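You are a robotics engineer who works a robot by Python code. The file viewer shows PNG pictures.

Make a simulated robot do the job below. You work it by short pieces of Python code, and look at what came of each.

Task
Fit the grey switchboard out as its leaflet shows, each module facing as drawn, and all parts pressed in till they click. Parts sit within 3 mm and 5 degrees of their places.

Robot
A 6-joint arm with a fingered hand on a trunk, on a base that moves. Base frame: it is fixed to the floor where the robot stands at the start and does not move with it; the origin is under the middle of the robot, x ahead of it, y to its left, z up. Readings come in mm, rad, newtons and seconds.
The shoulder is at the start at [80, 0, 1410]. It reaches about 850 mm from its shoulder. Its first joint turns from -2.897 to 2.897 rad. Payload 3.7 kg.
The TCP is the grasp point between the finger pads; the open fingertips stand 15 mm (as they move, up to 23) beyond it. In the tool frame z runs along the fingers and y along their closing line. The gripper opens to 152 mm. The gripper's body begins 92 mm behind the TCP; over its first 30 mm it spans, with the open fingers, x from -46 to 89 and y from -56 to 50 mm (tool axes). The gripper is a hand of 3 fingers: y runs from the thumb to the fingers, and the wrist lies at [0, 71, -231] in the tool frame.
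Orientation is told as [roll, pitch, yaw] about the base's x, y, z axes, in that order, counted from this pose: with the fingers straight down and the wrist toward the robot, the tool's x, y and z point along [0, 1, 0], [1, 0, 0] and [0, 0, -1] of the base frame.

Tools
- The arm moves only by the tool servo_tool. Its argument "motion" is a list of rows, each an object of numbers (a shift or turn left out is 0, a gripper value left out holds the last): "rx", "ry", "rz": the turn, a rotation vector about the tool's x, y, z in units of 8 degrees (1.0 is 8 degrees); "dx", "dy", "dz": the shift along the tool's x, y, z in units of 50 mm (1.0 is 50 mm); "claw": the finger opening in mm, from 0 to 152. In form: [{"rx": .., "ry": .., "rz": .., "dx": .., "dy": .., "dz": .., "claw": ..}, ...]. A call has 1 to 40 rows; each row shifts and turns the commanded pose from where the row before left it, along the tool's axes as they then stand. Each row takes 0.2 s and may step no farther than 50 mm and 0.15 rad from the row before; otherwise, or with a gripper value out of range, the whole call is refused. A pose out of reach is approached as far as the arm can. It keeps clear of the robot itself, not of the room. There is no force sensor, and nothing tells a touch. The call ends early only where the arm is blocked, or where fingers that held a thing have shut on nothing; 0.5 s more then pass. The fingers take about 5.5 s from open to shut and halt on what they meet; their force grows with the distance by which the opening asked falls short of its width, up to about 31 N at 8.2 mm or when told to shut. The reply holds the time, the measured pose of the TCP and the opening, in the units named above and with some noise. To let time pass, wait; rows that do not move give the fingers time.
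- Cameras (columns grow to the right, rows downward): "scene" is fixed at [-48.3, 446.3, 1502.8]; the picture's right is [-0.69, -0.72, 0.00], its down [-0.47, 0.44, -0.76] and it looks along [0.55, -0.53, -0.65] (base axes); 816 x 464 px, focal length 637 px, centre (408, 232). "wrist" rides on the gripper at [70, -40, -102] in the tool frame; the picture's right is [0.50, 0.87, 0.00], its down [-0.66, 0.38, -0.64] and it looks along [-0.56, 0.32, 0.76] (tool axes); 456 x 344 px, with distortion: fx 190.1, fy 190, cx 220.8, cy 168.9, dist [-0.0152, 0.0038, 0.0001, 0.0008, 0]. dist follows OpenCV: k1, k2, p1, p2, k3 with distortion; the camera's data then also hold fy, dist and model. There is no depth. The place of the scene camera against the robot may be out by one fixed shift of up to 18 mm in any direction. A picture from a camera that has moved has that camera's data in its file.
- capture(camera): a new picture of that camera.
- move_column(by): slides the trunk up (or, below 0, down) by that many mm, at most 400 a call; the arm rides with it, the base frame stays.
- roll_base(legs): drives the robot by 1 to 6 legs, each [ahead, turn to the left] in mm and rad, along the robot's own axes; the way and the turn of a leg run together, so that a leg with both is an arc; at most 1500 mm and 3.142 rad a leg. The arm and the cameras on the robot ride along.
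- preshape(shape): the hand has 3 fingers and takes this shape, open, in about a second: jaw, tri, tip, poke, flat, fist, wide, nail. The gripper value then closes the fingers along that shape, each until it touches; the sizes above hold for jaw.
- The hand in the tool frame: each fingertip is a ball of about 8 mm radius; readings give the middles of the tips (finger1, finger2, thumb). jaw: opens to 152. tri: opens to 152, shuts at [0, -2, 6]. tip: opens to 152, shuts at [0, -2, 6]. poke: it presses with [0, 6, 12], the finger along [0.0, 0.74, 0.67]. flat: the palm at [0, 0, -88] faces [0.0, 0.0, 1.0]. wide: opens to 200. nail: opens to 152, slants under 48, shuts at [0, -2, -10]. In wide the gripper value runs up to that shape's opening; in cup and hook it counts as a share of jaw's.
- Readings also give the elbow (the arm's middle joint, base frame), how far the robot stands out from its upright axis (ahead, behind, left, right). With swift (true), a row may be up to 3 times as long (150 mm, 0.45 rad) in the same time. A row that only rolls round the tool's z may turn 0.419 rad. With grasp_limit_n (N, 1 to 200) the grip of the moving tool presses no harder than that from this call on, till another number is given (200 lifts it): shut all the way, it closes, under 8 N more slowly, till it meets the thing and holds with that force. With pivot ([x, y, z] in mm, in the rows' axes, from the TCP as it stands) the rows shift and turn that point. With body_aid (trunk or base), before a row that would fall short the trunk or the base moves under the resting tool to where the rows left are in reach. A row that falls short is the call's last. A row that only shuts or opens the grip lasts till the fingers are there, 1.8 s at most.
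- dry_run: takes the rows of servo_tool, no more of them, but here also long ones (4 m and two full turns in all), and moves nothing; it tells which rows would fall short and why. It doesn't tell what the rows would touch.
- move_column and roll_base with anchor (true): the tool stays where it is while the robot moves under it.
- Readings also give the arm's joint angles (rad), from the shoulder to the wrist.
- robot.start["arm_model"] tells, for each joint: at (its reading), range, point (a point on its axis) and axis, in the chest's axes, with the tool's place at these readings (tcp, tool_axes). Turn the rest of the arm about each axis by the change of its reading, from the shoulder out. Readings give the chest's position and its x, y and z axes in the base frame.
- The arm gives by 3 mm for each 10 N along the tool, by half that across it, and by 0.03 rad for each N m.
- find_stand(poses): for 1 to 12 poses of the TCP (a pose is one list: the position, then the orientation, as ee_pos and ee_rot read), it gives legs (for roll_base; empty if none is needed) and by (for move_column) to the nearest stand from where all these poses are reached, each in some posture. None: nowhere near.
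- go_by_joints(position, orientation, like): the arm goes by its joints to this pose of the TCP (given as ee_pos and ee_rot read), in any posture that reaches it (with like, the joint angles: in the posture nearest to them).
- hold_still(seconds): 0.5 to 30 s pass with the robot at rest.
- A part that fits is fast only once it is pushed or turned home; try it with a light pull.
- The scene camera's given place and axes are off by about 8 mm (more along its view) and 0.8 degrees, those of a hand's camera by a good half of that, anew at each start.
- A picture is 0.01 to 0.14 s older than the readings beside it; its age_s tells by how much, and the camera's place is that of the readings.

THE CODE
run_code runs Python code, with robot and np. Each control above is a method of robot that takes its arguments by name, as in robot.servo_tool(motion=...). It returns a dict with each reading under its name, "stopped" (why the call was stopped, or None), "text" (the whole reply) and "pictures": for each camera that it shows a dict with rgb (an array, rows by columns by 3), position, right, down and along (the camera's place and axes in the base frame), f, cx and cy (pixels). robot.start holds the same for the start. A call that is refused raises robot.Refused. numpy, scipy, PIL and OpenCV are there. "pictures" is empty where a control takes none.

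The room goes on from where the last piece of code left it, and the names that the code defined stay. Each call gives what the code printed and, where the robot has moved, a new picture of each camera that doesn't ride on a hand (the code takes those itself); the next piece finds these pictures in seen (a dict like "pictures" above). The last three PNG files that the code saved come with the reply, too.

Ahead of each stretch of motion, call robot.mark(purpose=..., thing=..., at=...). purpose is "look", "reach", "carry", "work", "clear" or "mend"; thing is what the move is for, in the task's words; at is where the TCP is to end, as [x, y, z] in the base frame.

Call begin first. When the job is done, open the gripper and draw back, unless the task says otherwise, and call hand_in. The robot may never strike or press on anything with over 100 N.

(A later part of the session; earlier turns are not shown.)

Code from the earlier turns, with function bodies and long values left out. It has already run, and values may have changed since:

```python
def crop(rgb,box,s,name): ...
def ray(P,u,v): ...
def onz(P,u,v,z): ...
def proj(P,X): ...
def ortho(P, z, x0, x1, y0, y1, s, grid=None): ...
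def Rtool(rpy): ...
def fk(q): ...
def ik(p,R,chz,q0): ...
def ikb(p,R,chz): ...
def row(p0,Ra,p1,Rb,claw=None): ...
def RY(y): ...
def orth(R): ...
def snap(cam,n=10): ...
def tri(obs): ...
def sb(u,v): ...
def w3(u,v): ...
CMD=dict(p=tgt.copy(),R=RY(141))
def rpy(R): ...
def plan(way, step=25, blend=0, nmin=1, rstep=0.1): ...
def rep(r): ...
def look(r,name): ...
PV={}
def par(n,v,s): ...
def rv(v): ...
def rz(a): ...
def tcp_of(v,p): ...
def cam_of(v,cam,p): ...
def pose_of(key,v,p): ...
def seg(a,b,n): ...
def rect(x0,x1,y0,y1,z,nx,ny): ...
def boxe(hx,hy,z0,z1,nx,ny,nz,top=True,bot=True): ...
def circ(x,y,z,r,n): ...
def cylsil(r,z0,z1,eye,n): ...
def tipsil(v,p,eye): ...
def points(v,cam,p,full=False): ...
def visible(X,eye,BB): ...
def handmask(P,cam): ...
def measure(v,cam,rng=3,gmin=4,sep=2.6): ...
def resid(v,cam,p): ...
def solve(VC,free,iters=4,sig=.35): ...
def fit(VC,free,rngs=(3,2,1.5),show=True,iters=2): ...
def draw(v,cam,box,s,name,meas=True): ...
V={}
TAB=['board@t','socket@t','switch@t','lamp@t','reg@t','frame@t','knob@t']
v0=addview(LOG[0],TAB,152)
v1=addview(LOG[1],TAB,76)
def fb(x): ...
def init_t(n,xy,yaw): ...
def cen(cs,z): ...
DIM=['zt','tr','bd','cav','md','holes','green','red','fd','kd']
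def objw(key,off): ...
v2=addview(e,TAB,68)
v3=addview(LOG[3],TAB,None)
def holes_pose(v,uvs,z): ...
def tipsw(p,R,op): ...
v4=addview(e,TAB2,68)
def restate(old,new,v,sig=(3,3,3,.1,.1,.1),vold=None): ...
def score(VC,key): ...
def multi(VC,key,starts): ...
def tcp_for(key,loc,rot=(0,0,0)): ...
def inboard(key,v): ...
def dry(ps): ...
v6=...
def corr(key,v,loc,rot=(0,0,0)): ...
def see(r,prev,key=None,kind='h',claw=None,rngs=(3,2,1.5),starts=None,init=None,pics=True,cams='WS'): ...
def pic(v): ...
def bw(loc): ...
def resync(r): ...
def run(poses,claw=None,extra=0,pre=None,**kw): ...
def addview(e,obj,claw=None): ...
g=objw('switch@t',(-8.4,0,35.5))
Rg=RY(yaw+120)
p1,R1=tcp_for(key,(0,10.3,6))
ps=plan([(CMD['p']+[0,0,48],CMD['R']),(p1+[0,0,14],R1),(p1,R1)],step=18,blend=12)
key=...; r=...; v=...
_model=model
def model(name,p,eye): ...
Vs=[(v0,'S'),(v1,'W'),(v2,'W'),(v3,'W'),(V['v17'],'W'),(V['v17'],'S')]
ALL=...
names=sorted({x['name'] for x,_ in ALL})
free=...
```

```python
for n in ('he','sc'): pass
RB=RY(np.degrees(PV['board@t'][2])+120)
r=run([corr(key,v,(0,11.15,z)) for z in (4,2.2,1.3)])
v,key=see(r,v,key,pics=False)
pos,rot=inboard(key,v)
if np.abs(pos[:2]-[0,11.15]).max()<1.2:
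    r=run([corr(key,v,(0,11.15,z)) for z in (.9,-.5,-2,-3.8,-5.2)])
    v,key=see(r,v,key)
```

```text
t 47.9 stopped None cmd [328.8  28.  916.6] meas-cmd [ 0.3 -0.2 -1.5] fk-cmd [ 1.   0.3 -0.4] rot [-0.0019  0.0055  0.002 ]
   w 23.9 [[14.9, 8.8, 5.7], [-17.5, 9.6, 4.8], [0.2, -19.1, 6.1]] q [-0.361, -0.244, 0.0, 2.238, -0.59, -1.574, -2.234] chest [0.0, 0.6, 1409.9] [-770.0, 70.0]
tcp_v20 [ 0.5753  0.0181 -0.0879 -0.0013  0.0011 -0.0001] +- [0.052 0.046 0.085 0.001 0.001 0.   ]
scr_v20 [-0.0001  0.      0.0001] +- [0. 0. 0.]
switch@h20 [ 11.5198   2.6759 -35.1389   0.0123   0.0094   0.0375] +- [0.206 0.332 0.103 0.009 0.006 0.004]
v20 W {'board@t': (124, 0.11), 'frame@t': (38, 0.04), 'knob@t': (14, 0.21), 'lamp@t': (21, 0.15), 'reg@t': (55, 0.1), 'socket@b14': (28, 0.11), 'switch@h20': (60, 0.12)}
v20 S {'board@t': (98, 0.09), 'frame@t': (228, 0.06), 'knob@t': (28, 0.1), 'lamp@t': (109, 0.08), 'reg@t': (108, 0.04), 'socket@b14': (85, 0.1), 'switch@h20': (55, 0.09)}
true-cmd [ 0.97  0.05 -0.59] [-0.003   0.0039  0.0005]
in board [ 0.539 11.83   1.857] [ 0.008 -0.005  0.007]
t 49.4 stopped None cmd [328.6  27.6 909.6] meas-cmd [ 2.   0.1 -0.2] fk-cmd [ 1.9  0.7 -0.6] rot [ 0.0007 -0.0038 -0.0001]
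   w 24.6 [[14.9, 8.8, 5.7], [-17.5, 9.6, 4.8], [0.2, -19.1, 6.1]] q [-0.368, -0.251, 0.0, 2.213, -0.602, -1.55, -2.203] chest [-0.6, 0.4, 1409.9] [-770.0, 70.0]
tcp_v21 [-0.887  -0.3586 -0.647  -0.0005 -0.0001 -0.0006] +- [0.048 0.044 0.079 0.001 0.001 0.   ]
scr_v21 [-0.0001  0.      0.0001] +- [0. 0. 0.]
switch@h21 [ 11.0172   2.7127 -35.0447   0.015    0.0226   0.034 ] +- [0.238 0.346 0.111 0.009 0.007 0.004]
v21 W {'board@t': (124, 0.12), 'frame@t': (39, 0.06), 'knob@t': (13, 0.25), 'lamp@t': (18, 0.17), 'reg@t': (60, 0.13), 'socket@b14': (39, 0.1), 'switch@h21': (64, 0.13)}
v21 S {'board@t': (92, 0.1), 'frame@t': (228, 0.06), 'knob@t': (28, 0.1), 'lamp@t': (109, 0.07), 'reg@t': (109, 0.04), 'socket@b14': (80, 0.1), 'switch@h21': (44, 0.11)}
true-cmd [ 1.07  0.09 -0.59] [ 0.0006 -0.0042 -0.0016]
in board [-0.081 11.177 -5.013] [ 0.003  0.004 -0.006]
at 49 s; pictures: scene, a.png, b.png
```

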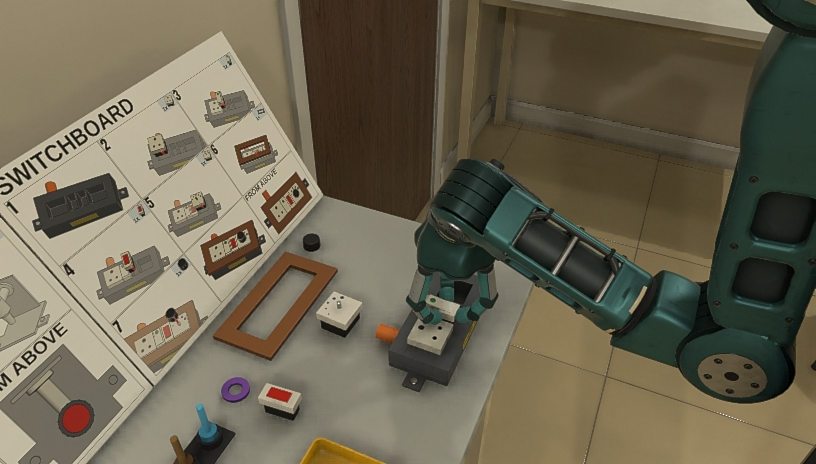

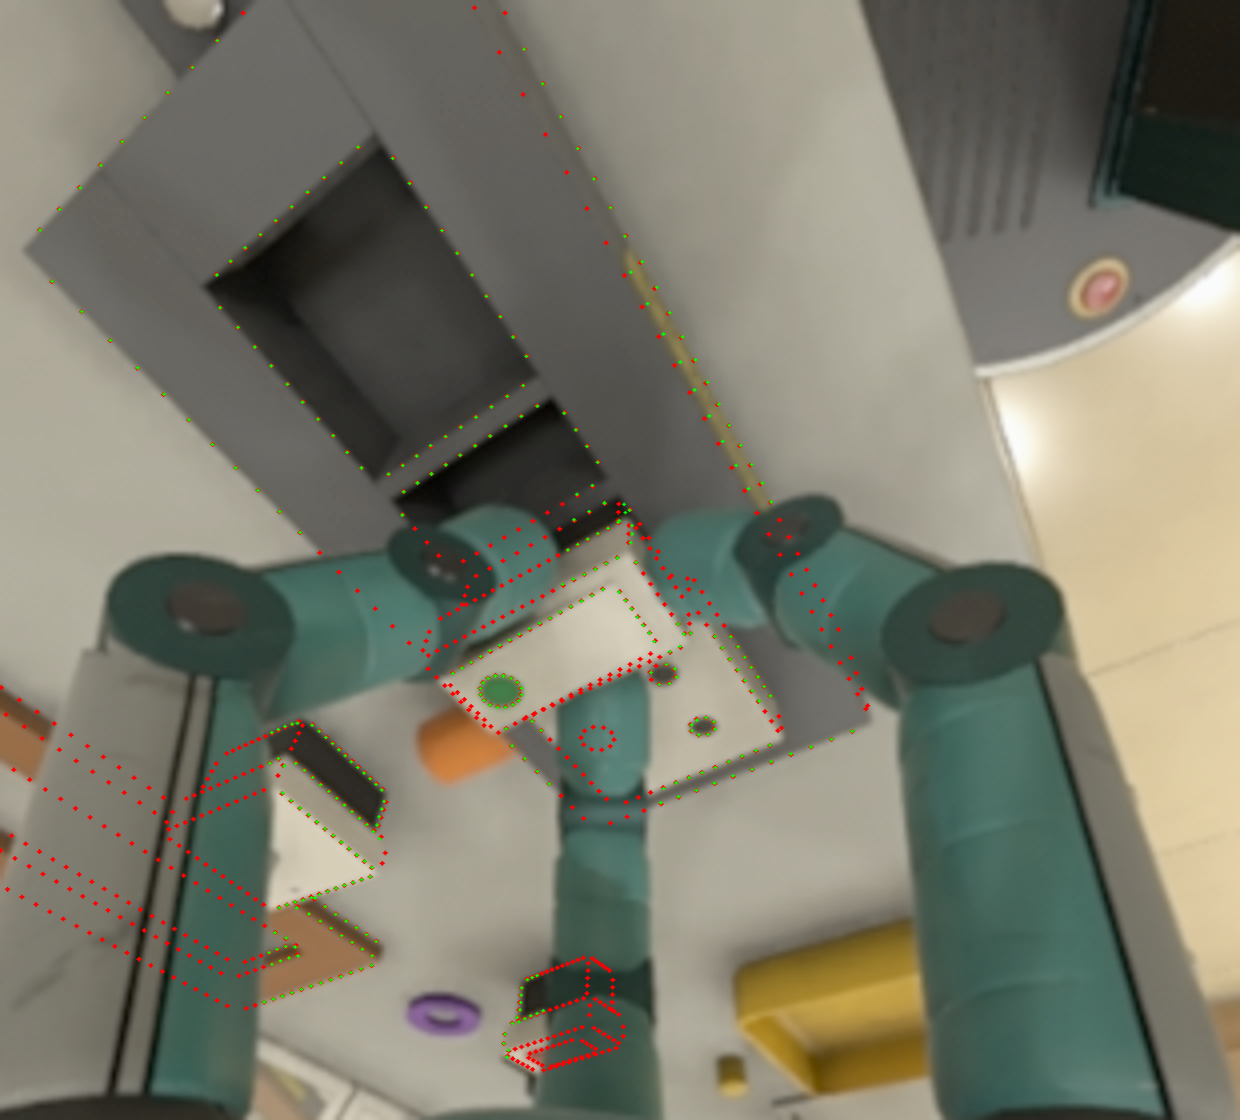

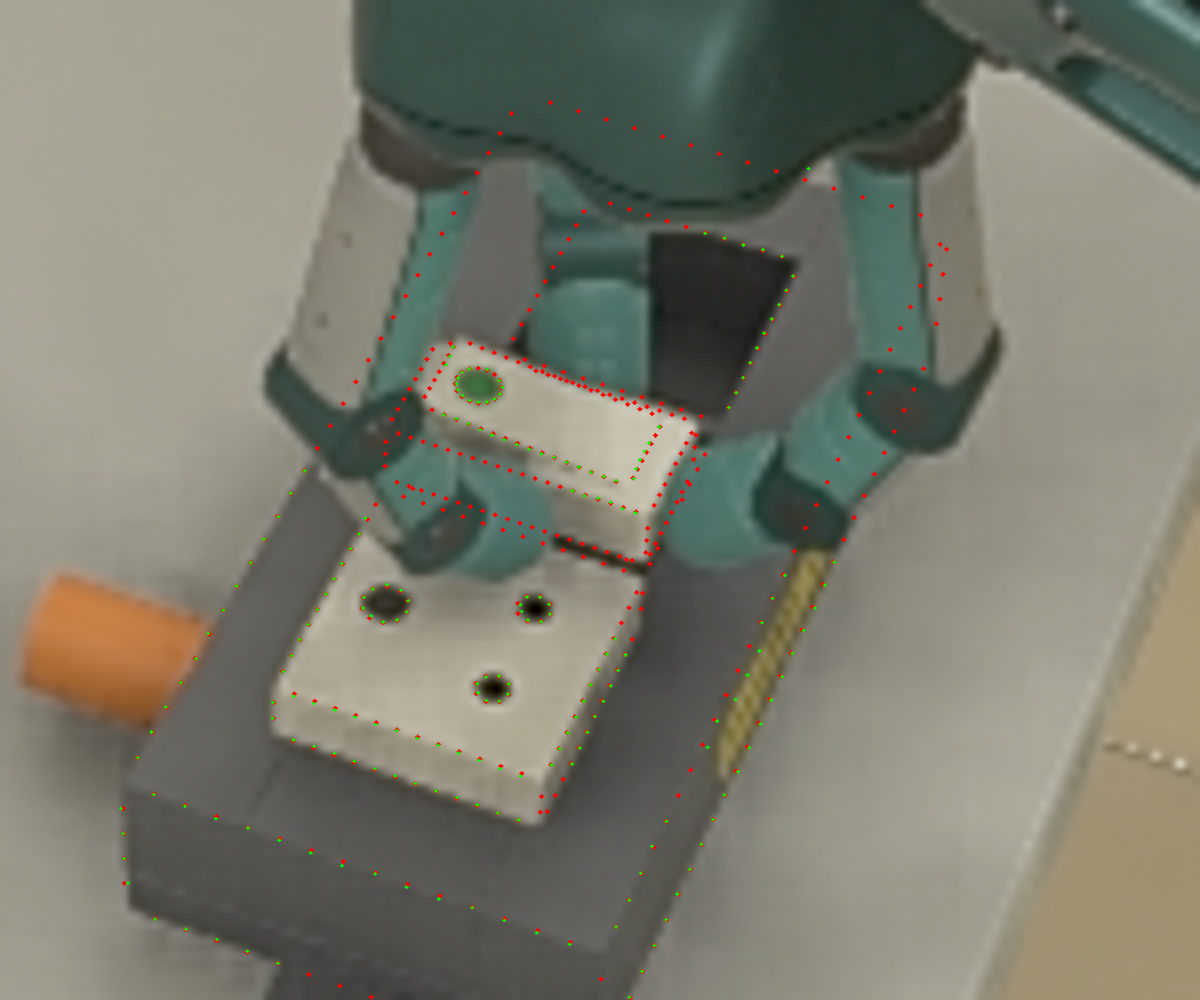

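```python
r=run([corr(key,v,(0,10.95,z)) for z in (-6.2,-7.2)],claw=[0,0,40],extra=3)
v,key=see(r,v,key,kind='b',starts=[(0,0,-1.5),(0,0,-4),(0,0,-7),(0,0,-9),(0,0,-11)])
```

```text
t 51.7 stopped None cmd [328.6  27.4 907.4] meas-cmd [ 1.5 -1.2  1.3] fk-cmd [ 1.5 -0.5  1.5] rot [ 0.0058 -0.0018  0.0024]
   w 42.1 [[23.8, 14.0, 6.1], [-24.0, 14.9, 5.8], [0.5, -28.0, 5.3]] q [-0.36, -0.257, 0.0, 2.217, -0.595, -1.538, -2.213] chest [-0.8, -1.2, 1409.8] [-770.0, 70.0]
score 137.52646541179772
tcp_v22 [-0.5705 -0.4766 -0.3006 -0.0003 -0.0009  0.0001] +- [0.044 0.044 0.075 0.001 0.001 0.   ]
scr_v22 [-0.0001  0.      0.0001] +- [0. 0. 0.]
switch@b22 [-0.1444 11.0466 -5.2553  0.052  -0.0096  0.0032] +- [0.17  0.221 0.084 0.006 0.005 0.003]
v22 W {'board@t': (123, 0.12), 'frame@t': (51, 0.05), 'knob@t': (13, 0.19), 'lamp@t': (20, 0.14), 'reg@t': (82, 0.11), 'socket@b14': (52, 0.05), 'switch@b22': (97, 0.09)}
v22 S {'board@t': (88, 0.11), 'frame@t': (228, 0.07), 'knob@t': (28, 0.1), 'lamp@t': (109, 0.07), 'reg@t': (108, 0.04), 'socket@b14': (80, 0.06), 'switch@b22': (73, 0.07)}
true-cmd [ 0.93 -1.28  1.59] [ 0.0045 -0.0023  0.0018]
in board [-0.144 11.047 -5.255] [ 0.052 -0.01   0.003]
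at 52 s; pictures: scene, a.png, b.png
```

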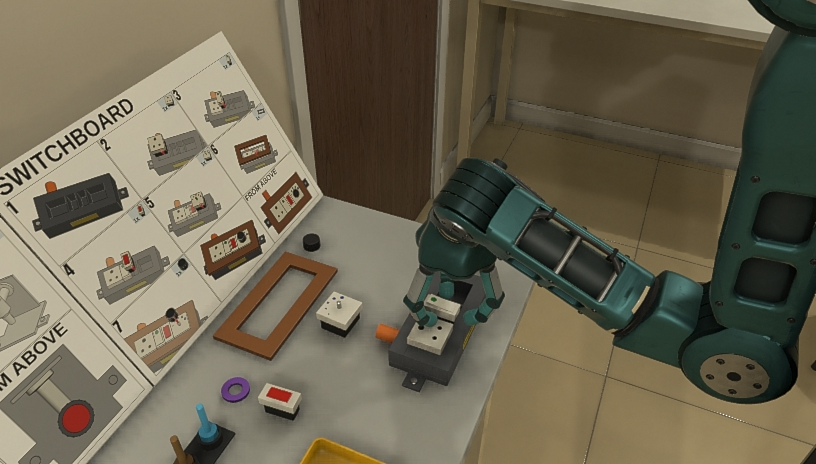

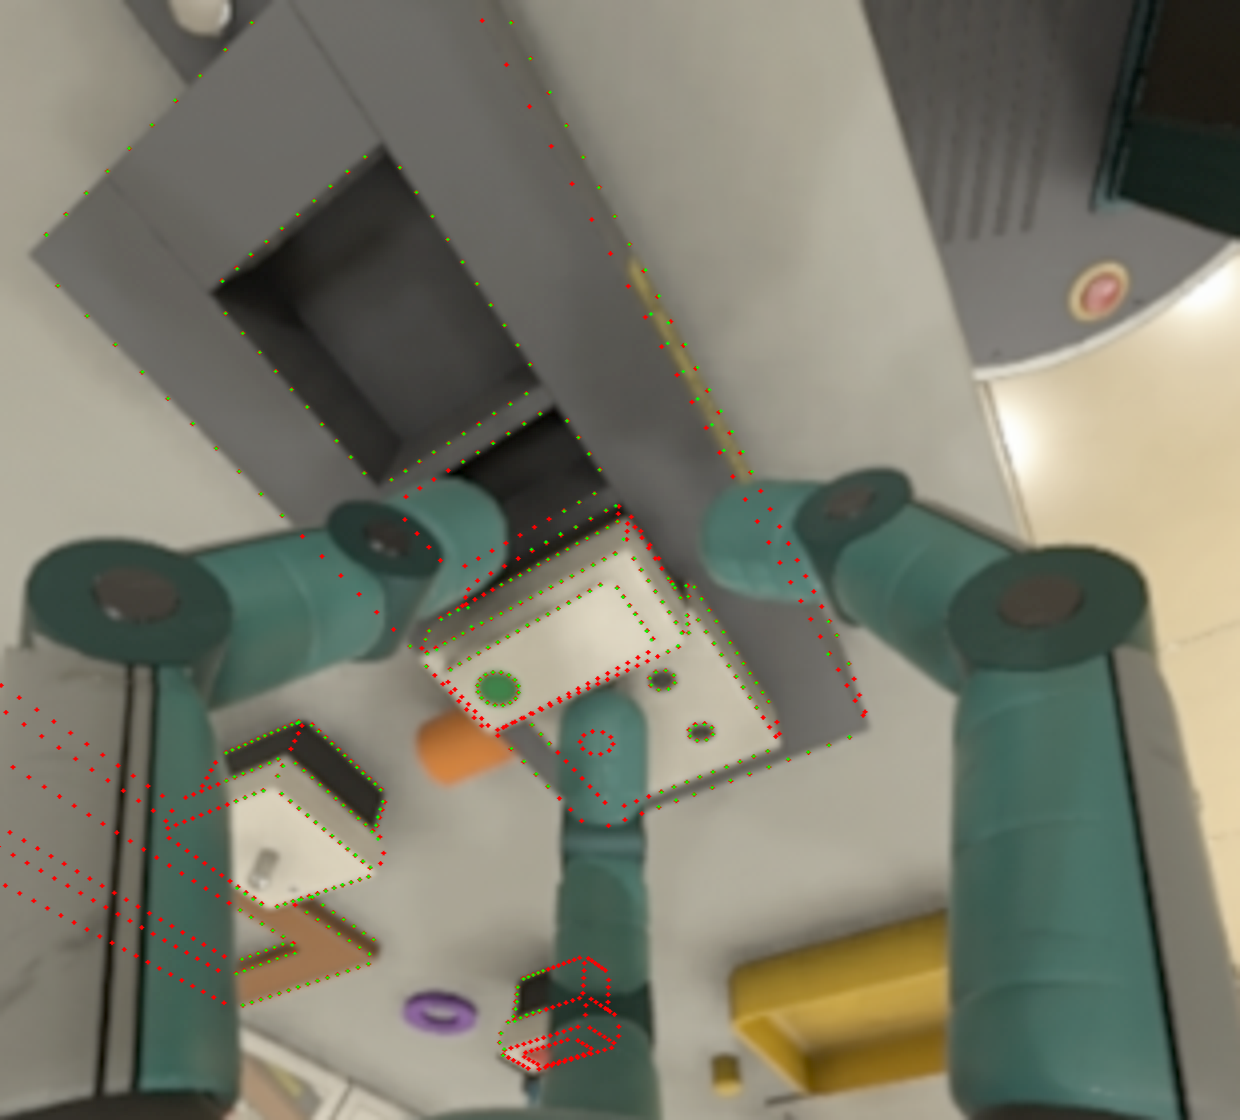

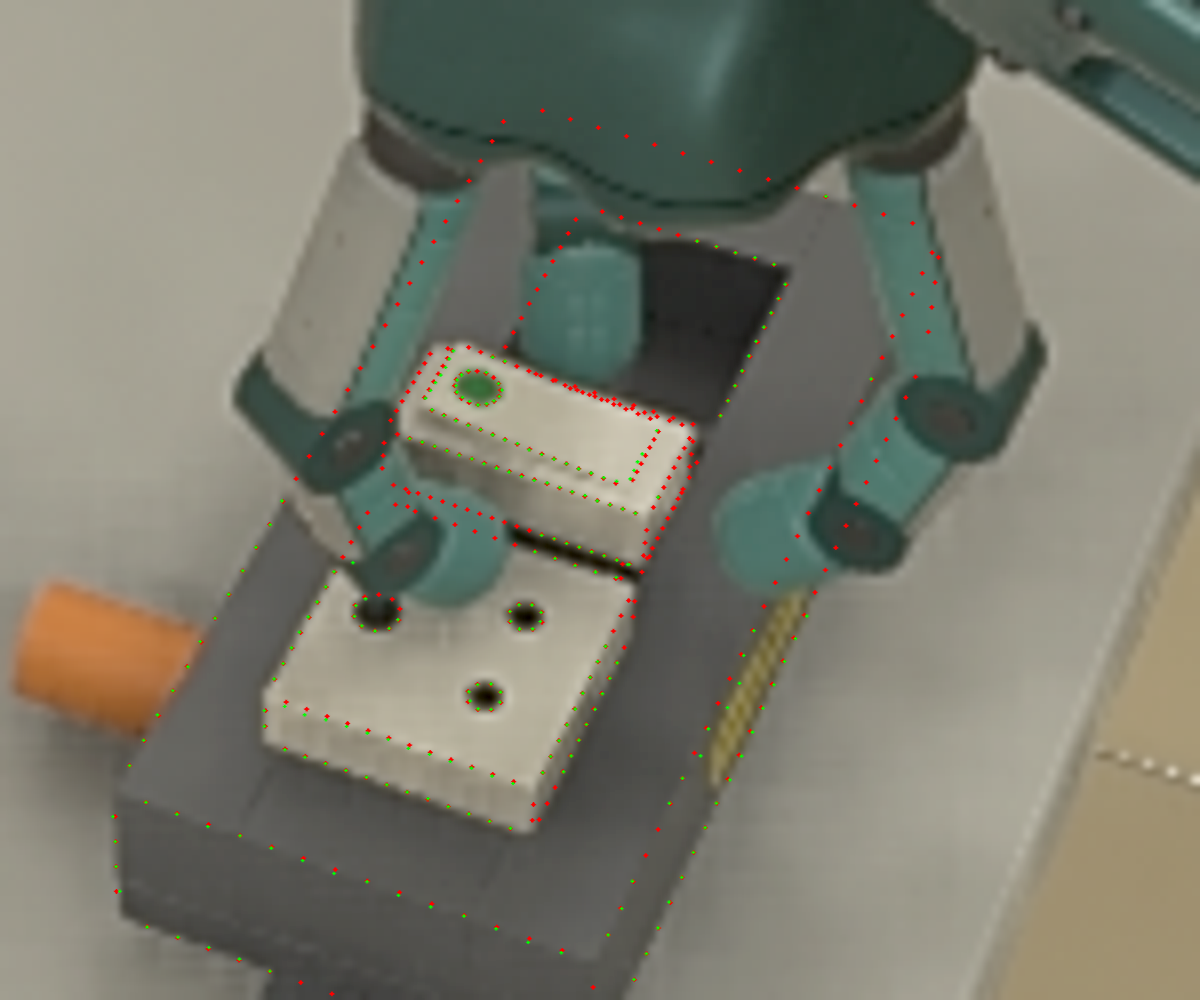

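```python
robot.mark(purpose='work',thing='switch module',at=bw((-5.5,11,33)).tolist())
ps=plan([(CMD['p']+[0,0,23],CMD['R']),(bw((-6,9.8,51)),RB)],step=7,blend=3); print([(p-bw((0,11,0))).round() for p,_ in ps])
r=run(ps,claw=[40]*(len(ps)-1)+[0],extra=3)
if not r['stopped']:
    v,key=see(r,v,key,kind='b',pics=False)
    r=run([(bw((-6,y,z)),RB) for y,z in ((9.8,48),(10,45.5),(10.3,43),(10.7,40.5),(11,38))])
    v,key=see(r,v,key,kind='b',starts=[(0,0,-1.5),(0,0,-4),(0,0,-6),(0,0,-8)])
```

```text
[array([-11.,  -6.,  31.]), array([-11.,  -6.,  37.]), array([-11.,  -6.,  43.]), array([-11.,  -6.,  49.]), array([-8., -5., 51.]), array([-5., -3., 51.])]
t 54.0 stopped None cmd [334.8  30.4 930.2] meas-cmd [ 1.5 -0.4 -1.7] fk-cmd [ 1.4 -0.  -1. ] rot [0.0008 0.0044 0.0007]
   w 11.8 [[11.4, 6.5, 5.8], [-11.4, 7.6, 5.4], [0.1, -13.8, 5.6]] q [-0.349, -0.201, 0.0, 2.258, -0.569, -1.623, -2.311] chest [0.3, -0.5, 1410.6] [-770.0, 70.0]
tcp_v23 [ 0.8023  0.1934  0.127  -0.0005  0.0009  0.0007] +- [0.059 0.053 0.1   0.001 0.001 0.   ]
scr_v23 [-0.0002  0.0001  0.0001] +- [0. 0. 0.]
switch@b23 [-0.6725 11.8607 -5.3169  0.0886 -0.0046 -0.0009] +- [0.277 0.31  0.132 0.011 0.008 0.005]
v23 W {'board@t': (113, 0.07), 'frame@t': (25, 0.1), 'knob@t': (16, 0.12), 'lamp@t': (20, 0.1), 'reg@t': (41, 0.13), 'socket@b14': (17, 0.09), 'switch@b23': (41, 0.17)}
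v23 S {'board@t': (116, 0.08), 'frame@t': (228, 0.06), 'knob@t': (28, 0.09), 'lamp@t': (109, 0.08), 'reg@t': (109, 0.04), 'socket@b14': (93, 0.09), 'switch@b23': (43, 0.12)}
true-cmd [ 1.59  0.1  -0.59] [-0.001   0.0039  0.0011]
in board [-0.672 11.861 -5.317] [ 0.089 -0.005 -0.001]
t 55.7 stopped None cmd [334.3  31.5 917.2] meas-cmd [1.9 1.1 1.1] fk-cmd [2.4 0.6 2.4] rot [ 0.004  -0.003   0.0007]
   w 0.0 [[7.0, 4.0, 6.9], [-6.6, 3.3, 7.3], [-0.6, -8.2, 5.6]] q [-0.354, -0.216, 0.0, 2.231, -0.569, -1.581, -2.278] chest [0.3, -0.2, 1410.0] [-770.0, 70.0]
score 30.43180811045672
tcp_v24 [-0.5274 -0.2393  0.0402 -0.0009 -0.0001  0.0007] +- [0.061 0.051 0.098 0.001 0.001 0.   ]
scr_v24 [-0.0001  0.0001  0.0001] +- [0. 0. 0.]
switch@b24 [ -0.5434  10.6176 -10.13     0.0386  -0.0072  -0.001 ] +- [0.403 0.407 0.448 0.013 0.014 0.006]
v24 W {'board@t': (102, 0.08), 'frame@t': (20, 0.09), 'knob@t': (10, 0.08), 'lamp@t': (19, 0.14), 'reg@t': (30, 0.18), 'socket@b14': (17, 0.06), 'switch@b24': (50, 0.11)}
v24 S {'board@t': (113, 0.08), 'frame@t': (228, 0.06), 'knob@t': (28, 0.09), 'lamp@t': (109, 0.07), 'reg@t': (109, 0.04), 'socket@b14': (83, 0.07), 'switch@b24': (11, 0.44)}
true-cmd [1.63 0.57 2.37] [ 0.0024 -0.0037  0.0014]
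in board [ -0.543  10.618 -10.13 ] [ 0.039 -0.007 -0.001]
at 56 s; pictures: scene, a.png, b.png
```

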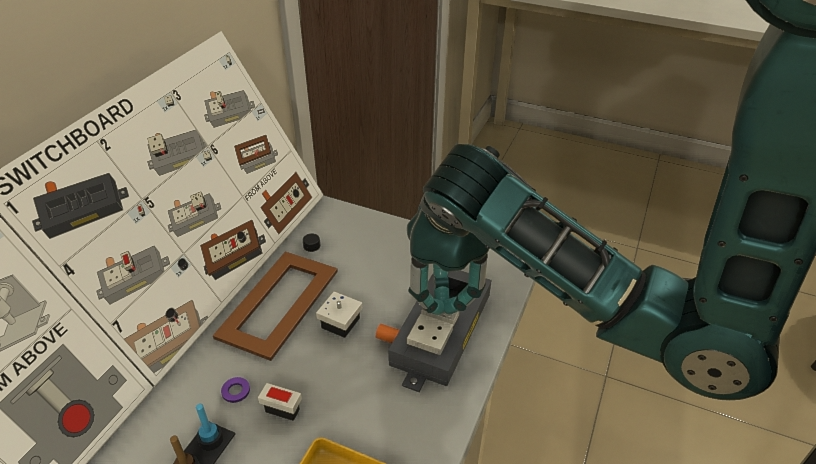

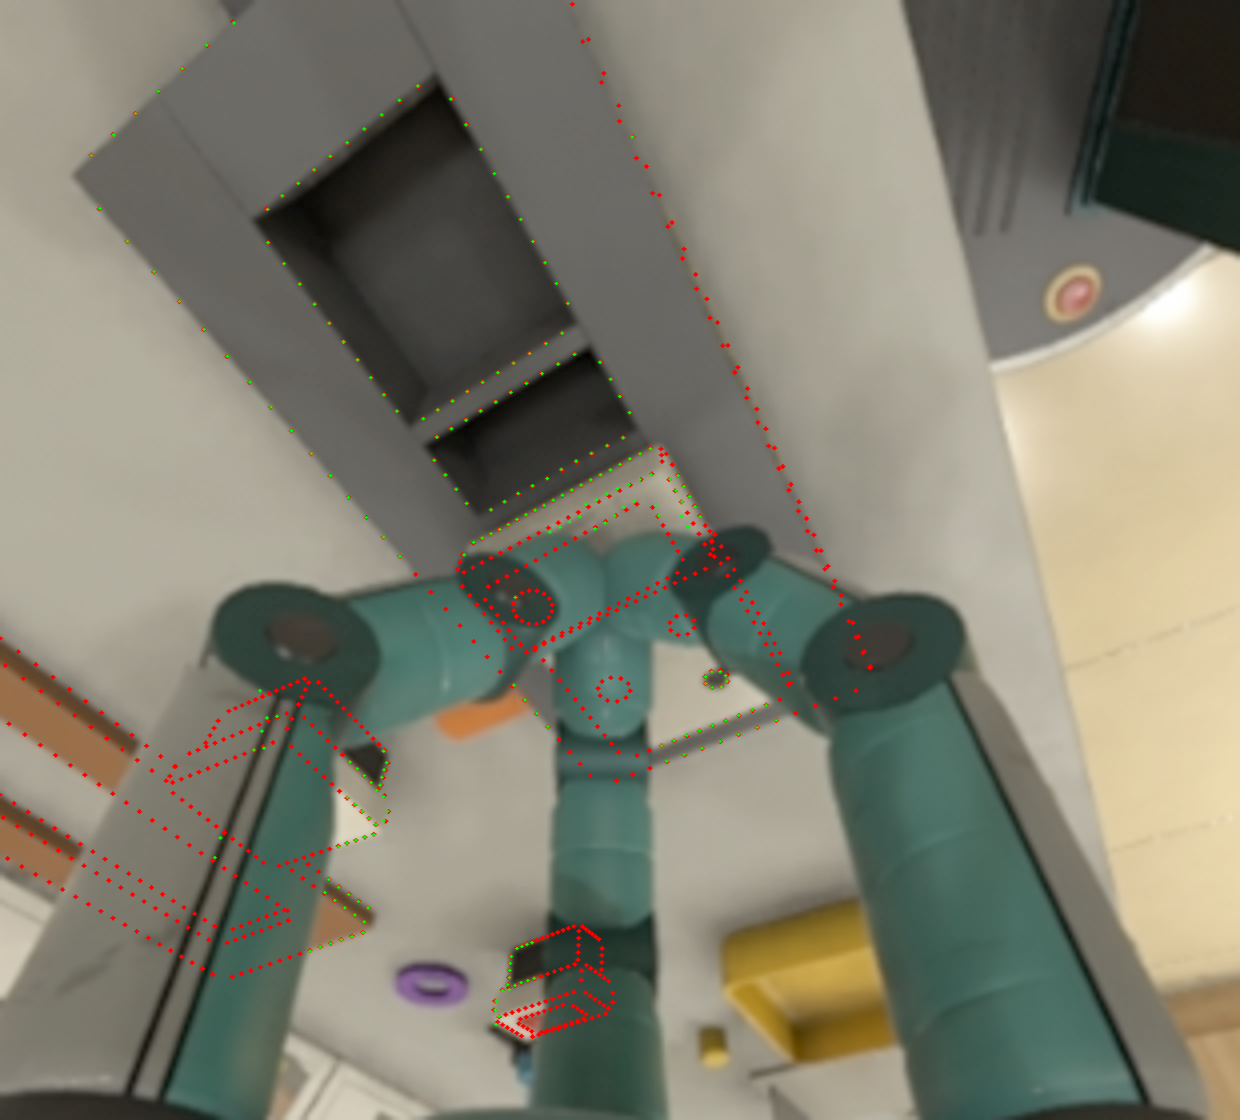

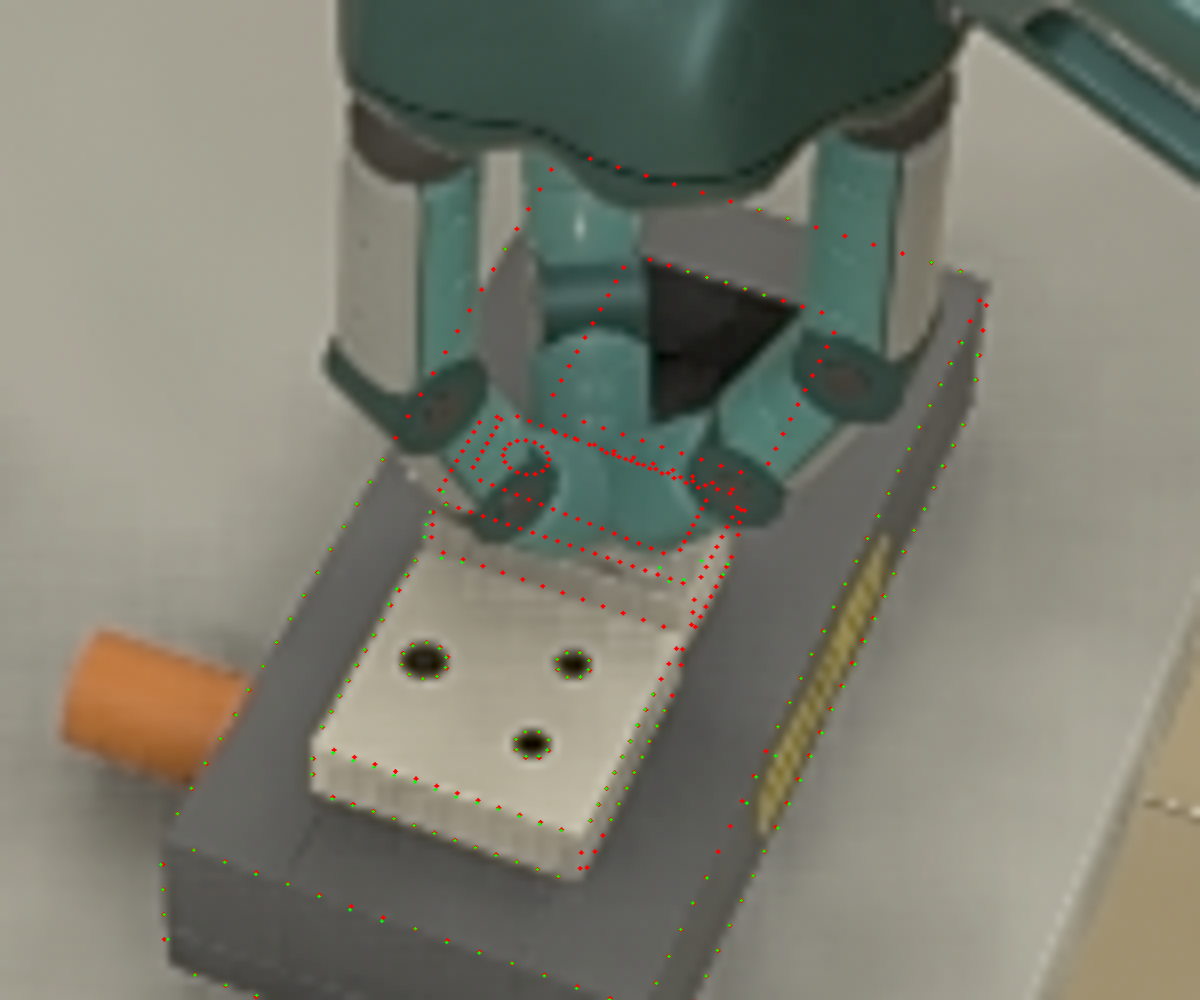

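```python
r=run([(bw((-6,11.2,z)),RB) for z in (35,32,29,26,23.5,21)])
v,key=see(r,v,key,kind='b',init=[0,11.2,-18.6,0,0,0],starts=[(0,0,0),(0,0,2),(0,0,4)])
print('tcp above board',tcp_of(v,PV)[0]-bw((0,11.2,0)))
```

```text
t 57.2 stopped None cmd [334.2  31.7 900.2] meas-cmd [ 2.1  1.  11.4] fk-cmd [ 3.8  1.5 10.4] rot [ 0.0066 -0.0212  0.0008]
   w 0.0 [[5.0, 3.3, 7.0], [-5.5, 3.6, 6.4], [0.1, -7.1, 5.8]] q [-0.358, -0.229, 0.0, 2.204, -0.572, -1.538, -2.246] chest [-4.4, 0.5, 1411.0] [-770.0, 70.0]
score 37.2809534777968
tcp_v25 [-1.4277  0.0548  0.6274 -0.0002 -0.001   0.0012] +- [0.058 0.047 0.088 0.001 0.001 0.   ]
scr_v25 [-0.0001  0.0001  0.0001] +- [0. 0. 0.]
switch@b25 [ -0.0756  10.4032 -18.3052  -0.0209  -0.0097  -0.0082] +- [0.672 0.424 0.741 0.013 0.018 0.009]
v25 W {'board@t': (101, 0.08), 'frame@t': (20, 0.1), 'knob@t': (7, 0.09), 'lamp@t': (20, 0.19), 'reg@t': (29, 0.2), 'socket@b14': (19, 0.07), 'switch@b25': (46, 0.11)}
v25 S {'board@t': (110, 0.09), 'frame@t': (228, 0.06), 'knob@t': (28, 0.09), 'lamp@t': (109, 0.07), 'reg@t': (109, 0.04), 'socket@b14': (85, 0.07), 'switch@b25': (4, 0.1)}
true-cmd [ 1.59  1.37 12.  ] [ 0.0064 -0.0202  0.0018]
in board [ -0.076  10.403 -18.305] [-0.021 -0.01  -0.008]
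tcp above board [-3.92630936 -0.98660767 33.00423335]
at 57 s; pictures: scene, a.png, b.png
```

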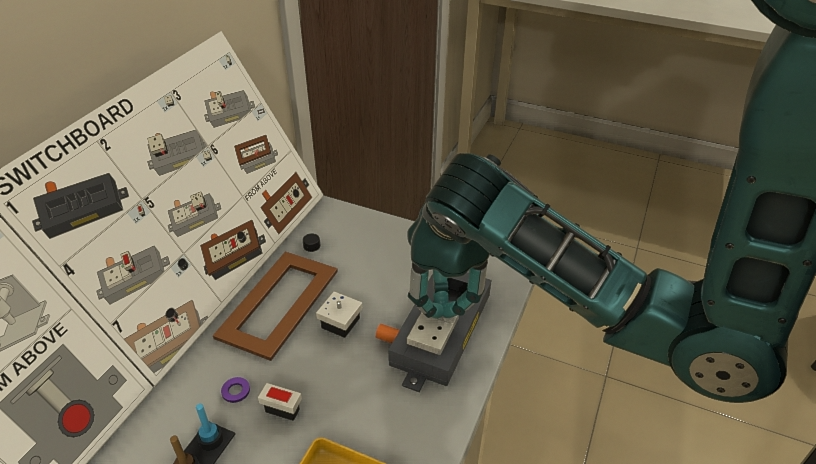

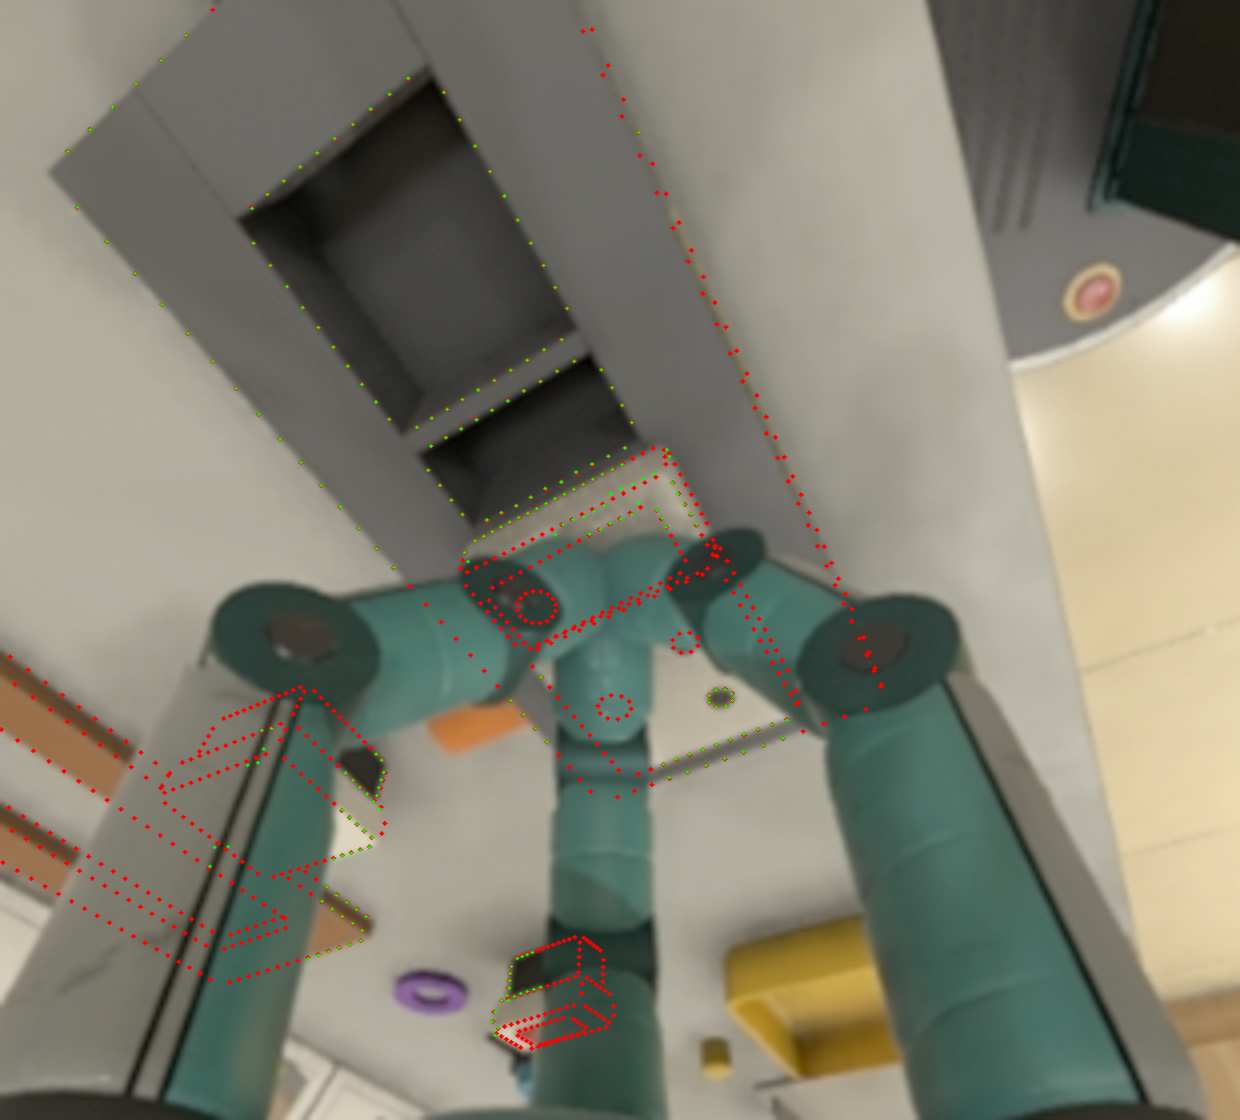

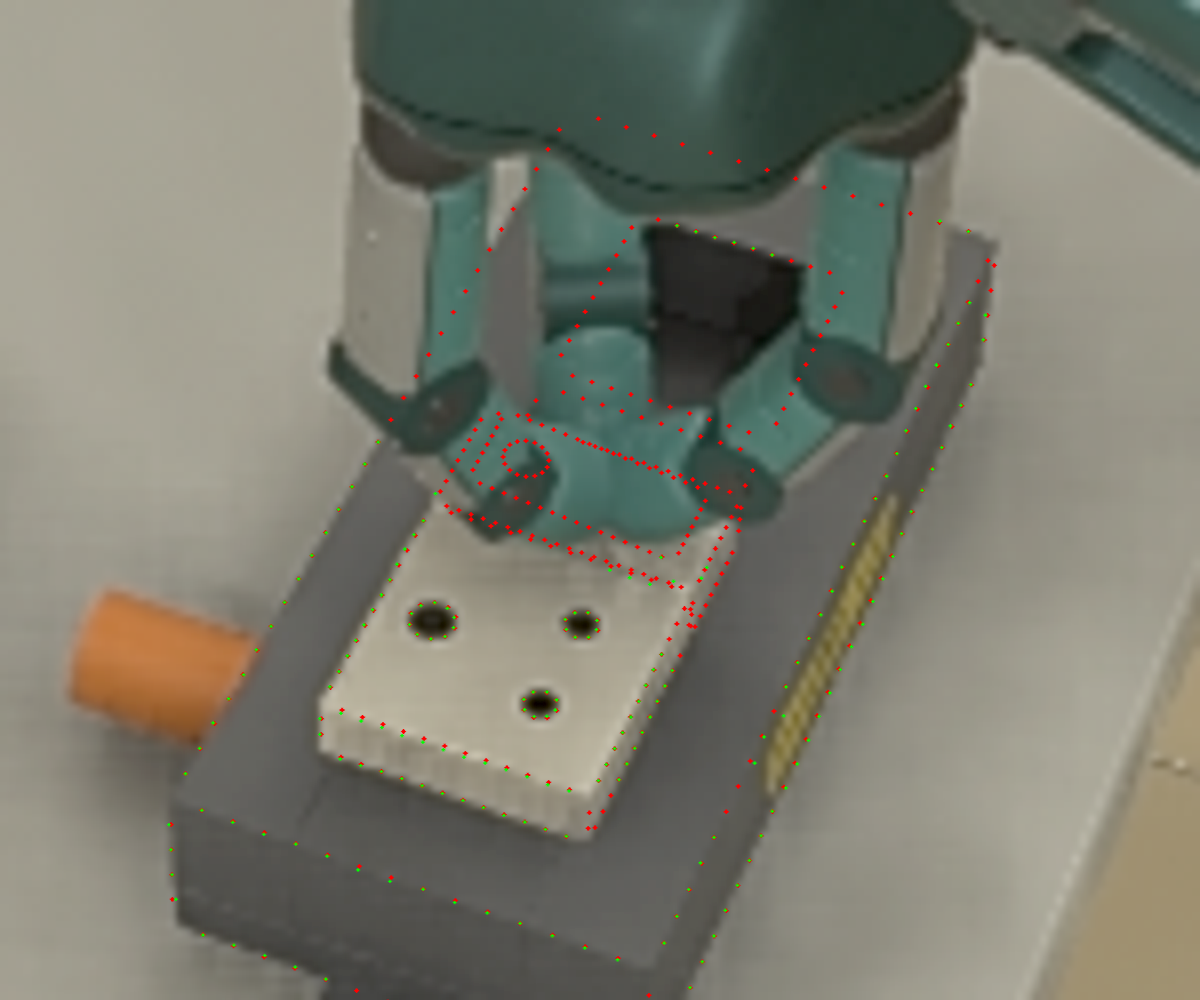

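```python
Sc=cam_of(v0,'S',PV); Wc=cam_of(v1,'W',PV)
for n,a,b in (('blue tip',(39,865),(833,838)),('ring',(182,793),(750,698)),('brown tip',None,(857,858))):
    sa=sb(*a) if a else (175,439)
    print(n,*tri([(Sc,sa),(Wc,w3(*b))]))
print('tray rim',onz(Sc,*sb(520,995),875),onz(Sc,*sb(520,995),890))
yaw=np.degrees(PV['lamp@t'][2]); g=objw('lamp@t',(-9.5,-.8,36.3)); Rg=RY(yaw+120); print(g,yaw,tipsw(g,Rg,44).round())
up=CMD['p'].copy(); up[2]=928
ps=plan([(up,CMD['R']),((g[0],g[1],922),Rg),(g,Rg)],step=20,blend=12); print([p.round() for p,_ in ps]); dry(ps)
```

```text
blue tip [406.64281211 336.6355206  915.23424525] [0.3, 0.3]
ring [446.95079863 279.45817723 851.08983743] [0.6, 0.6]
brown tip [389.42455519 375.03114614 914.43105691] [0.3, 0.3]
tray rim [309.25127762 253.28466937 875.        ] [301.18053729 257.93173762 890.        ]
[376.26296863 249.59428908 884.19394301] 28.175796627657583 [[350. 235. 878.]
 [377. 280. 878.]
 [402. 234. 878.]]
[array([334.,  32., 910.]), array([335.,  35., 925.]), array([338.,  51., 927.]), array([342.,  70., 927.]), array([345.,  89., 926.]), array([349., 108., 926.]), array([353., 127., 925.]), array([356., 146., 925.]), array([360., 164., 924.]), array([363., 183., 924.]), array([367., 202., 923.]), array([371., 221., 923.]), array([374., 239., 922.]), array([376., 249., 913.]), array([376., 250., 894.]), array([376., 250., 884.])]
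every row is in reach
at 57 s; pictures: scene
```

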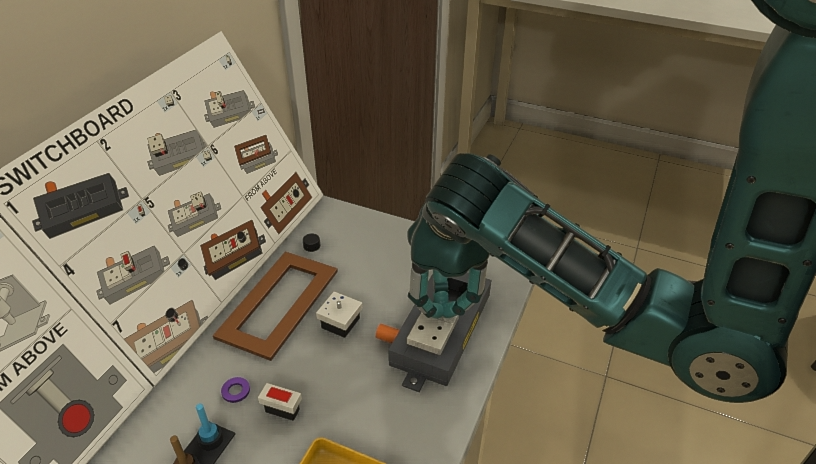

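```python
robot.mark(purpose='reach',thing='red lamp module',at=g.tolist())
ps=[(bw((-6,11.2,28)),RB),(bw((-6,11.2,38)),RB)]+ps[1:]
r=run(ps,claw=[0]*2+[44]*(len(ps)-2))
if not r['stopped']:
    v,swkey=see(r,v,key,kind='b',init=[0,11.2,-18.6,0,0,0],claw=44)
    draw(v,'S',(370,250,510,400),8,'c.png')
```

```text
t 60.9 stopped None cmd [376.3 249.6 884.2] meas-cmd [ 1.5  0.4 -0.3] fk-cmd [1.3 0.6 0.4] rot [-0.0054  0.0046 -0.0062]
   w 44.0 [[25.1, 14.8, 6.2], [-25.5, 14.9, 6.4], [0.1, -30.4, 6.9]] q [-0.88, 0.229, 0.0, 1.587, -0.696, -1.679, -1.829] chest [-0.7, 1.2, 1409.9] [-770.0, 70.0]
tcp_v26 [ 0.165  -0.1732 -0.3689  0.      0.001  -0.0014] +- [0.057 0.119 0.162 0.001 0.001 0.001]
scr_v26 [ 0. -0.  0.] +- [0. 0. 0.]
switch@b26 [ -0.8569  11.17   -18.851   -0.0073  -0.0239   0.0275] +- [2.009 2.999 2.928 0.099 0.078 0.081]
v26 W {'frame@t': (49, 0.2), 'lamp@t': (87, 0.07), 'tip': (23, 0.56)}
v26 S {'board@t': (80, 0.08), 'frame@t': (44, 0.11), 'knob@t': (28, 0.12), 'lamp@t': (96, 0.07), 'reg@t': (18, 0.66), 'socket@b14': (10, 0.64), 'switch@b26': (5, 0.32)}
true-cmd [ 0.95  0.1  -0.33] [-0.0024  0.003  -0.0051]
in board [ -0.857  11.17  -18.851] [-0.007 -0.024  0.028]
at 61 s; pictures: scene, a.png, b.png, c.png
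```

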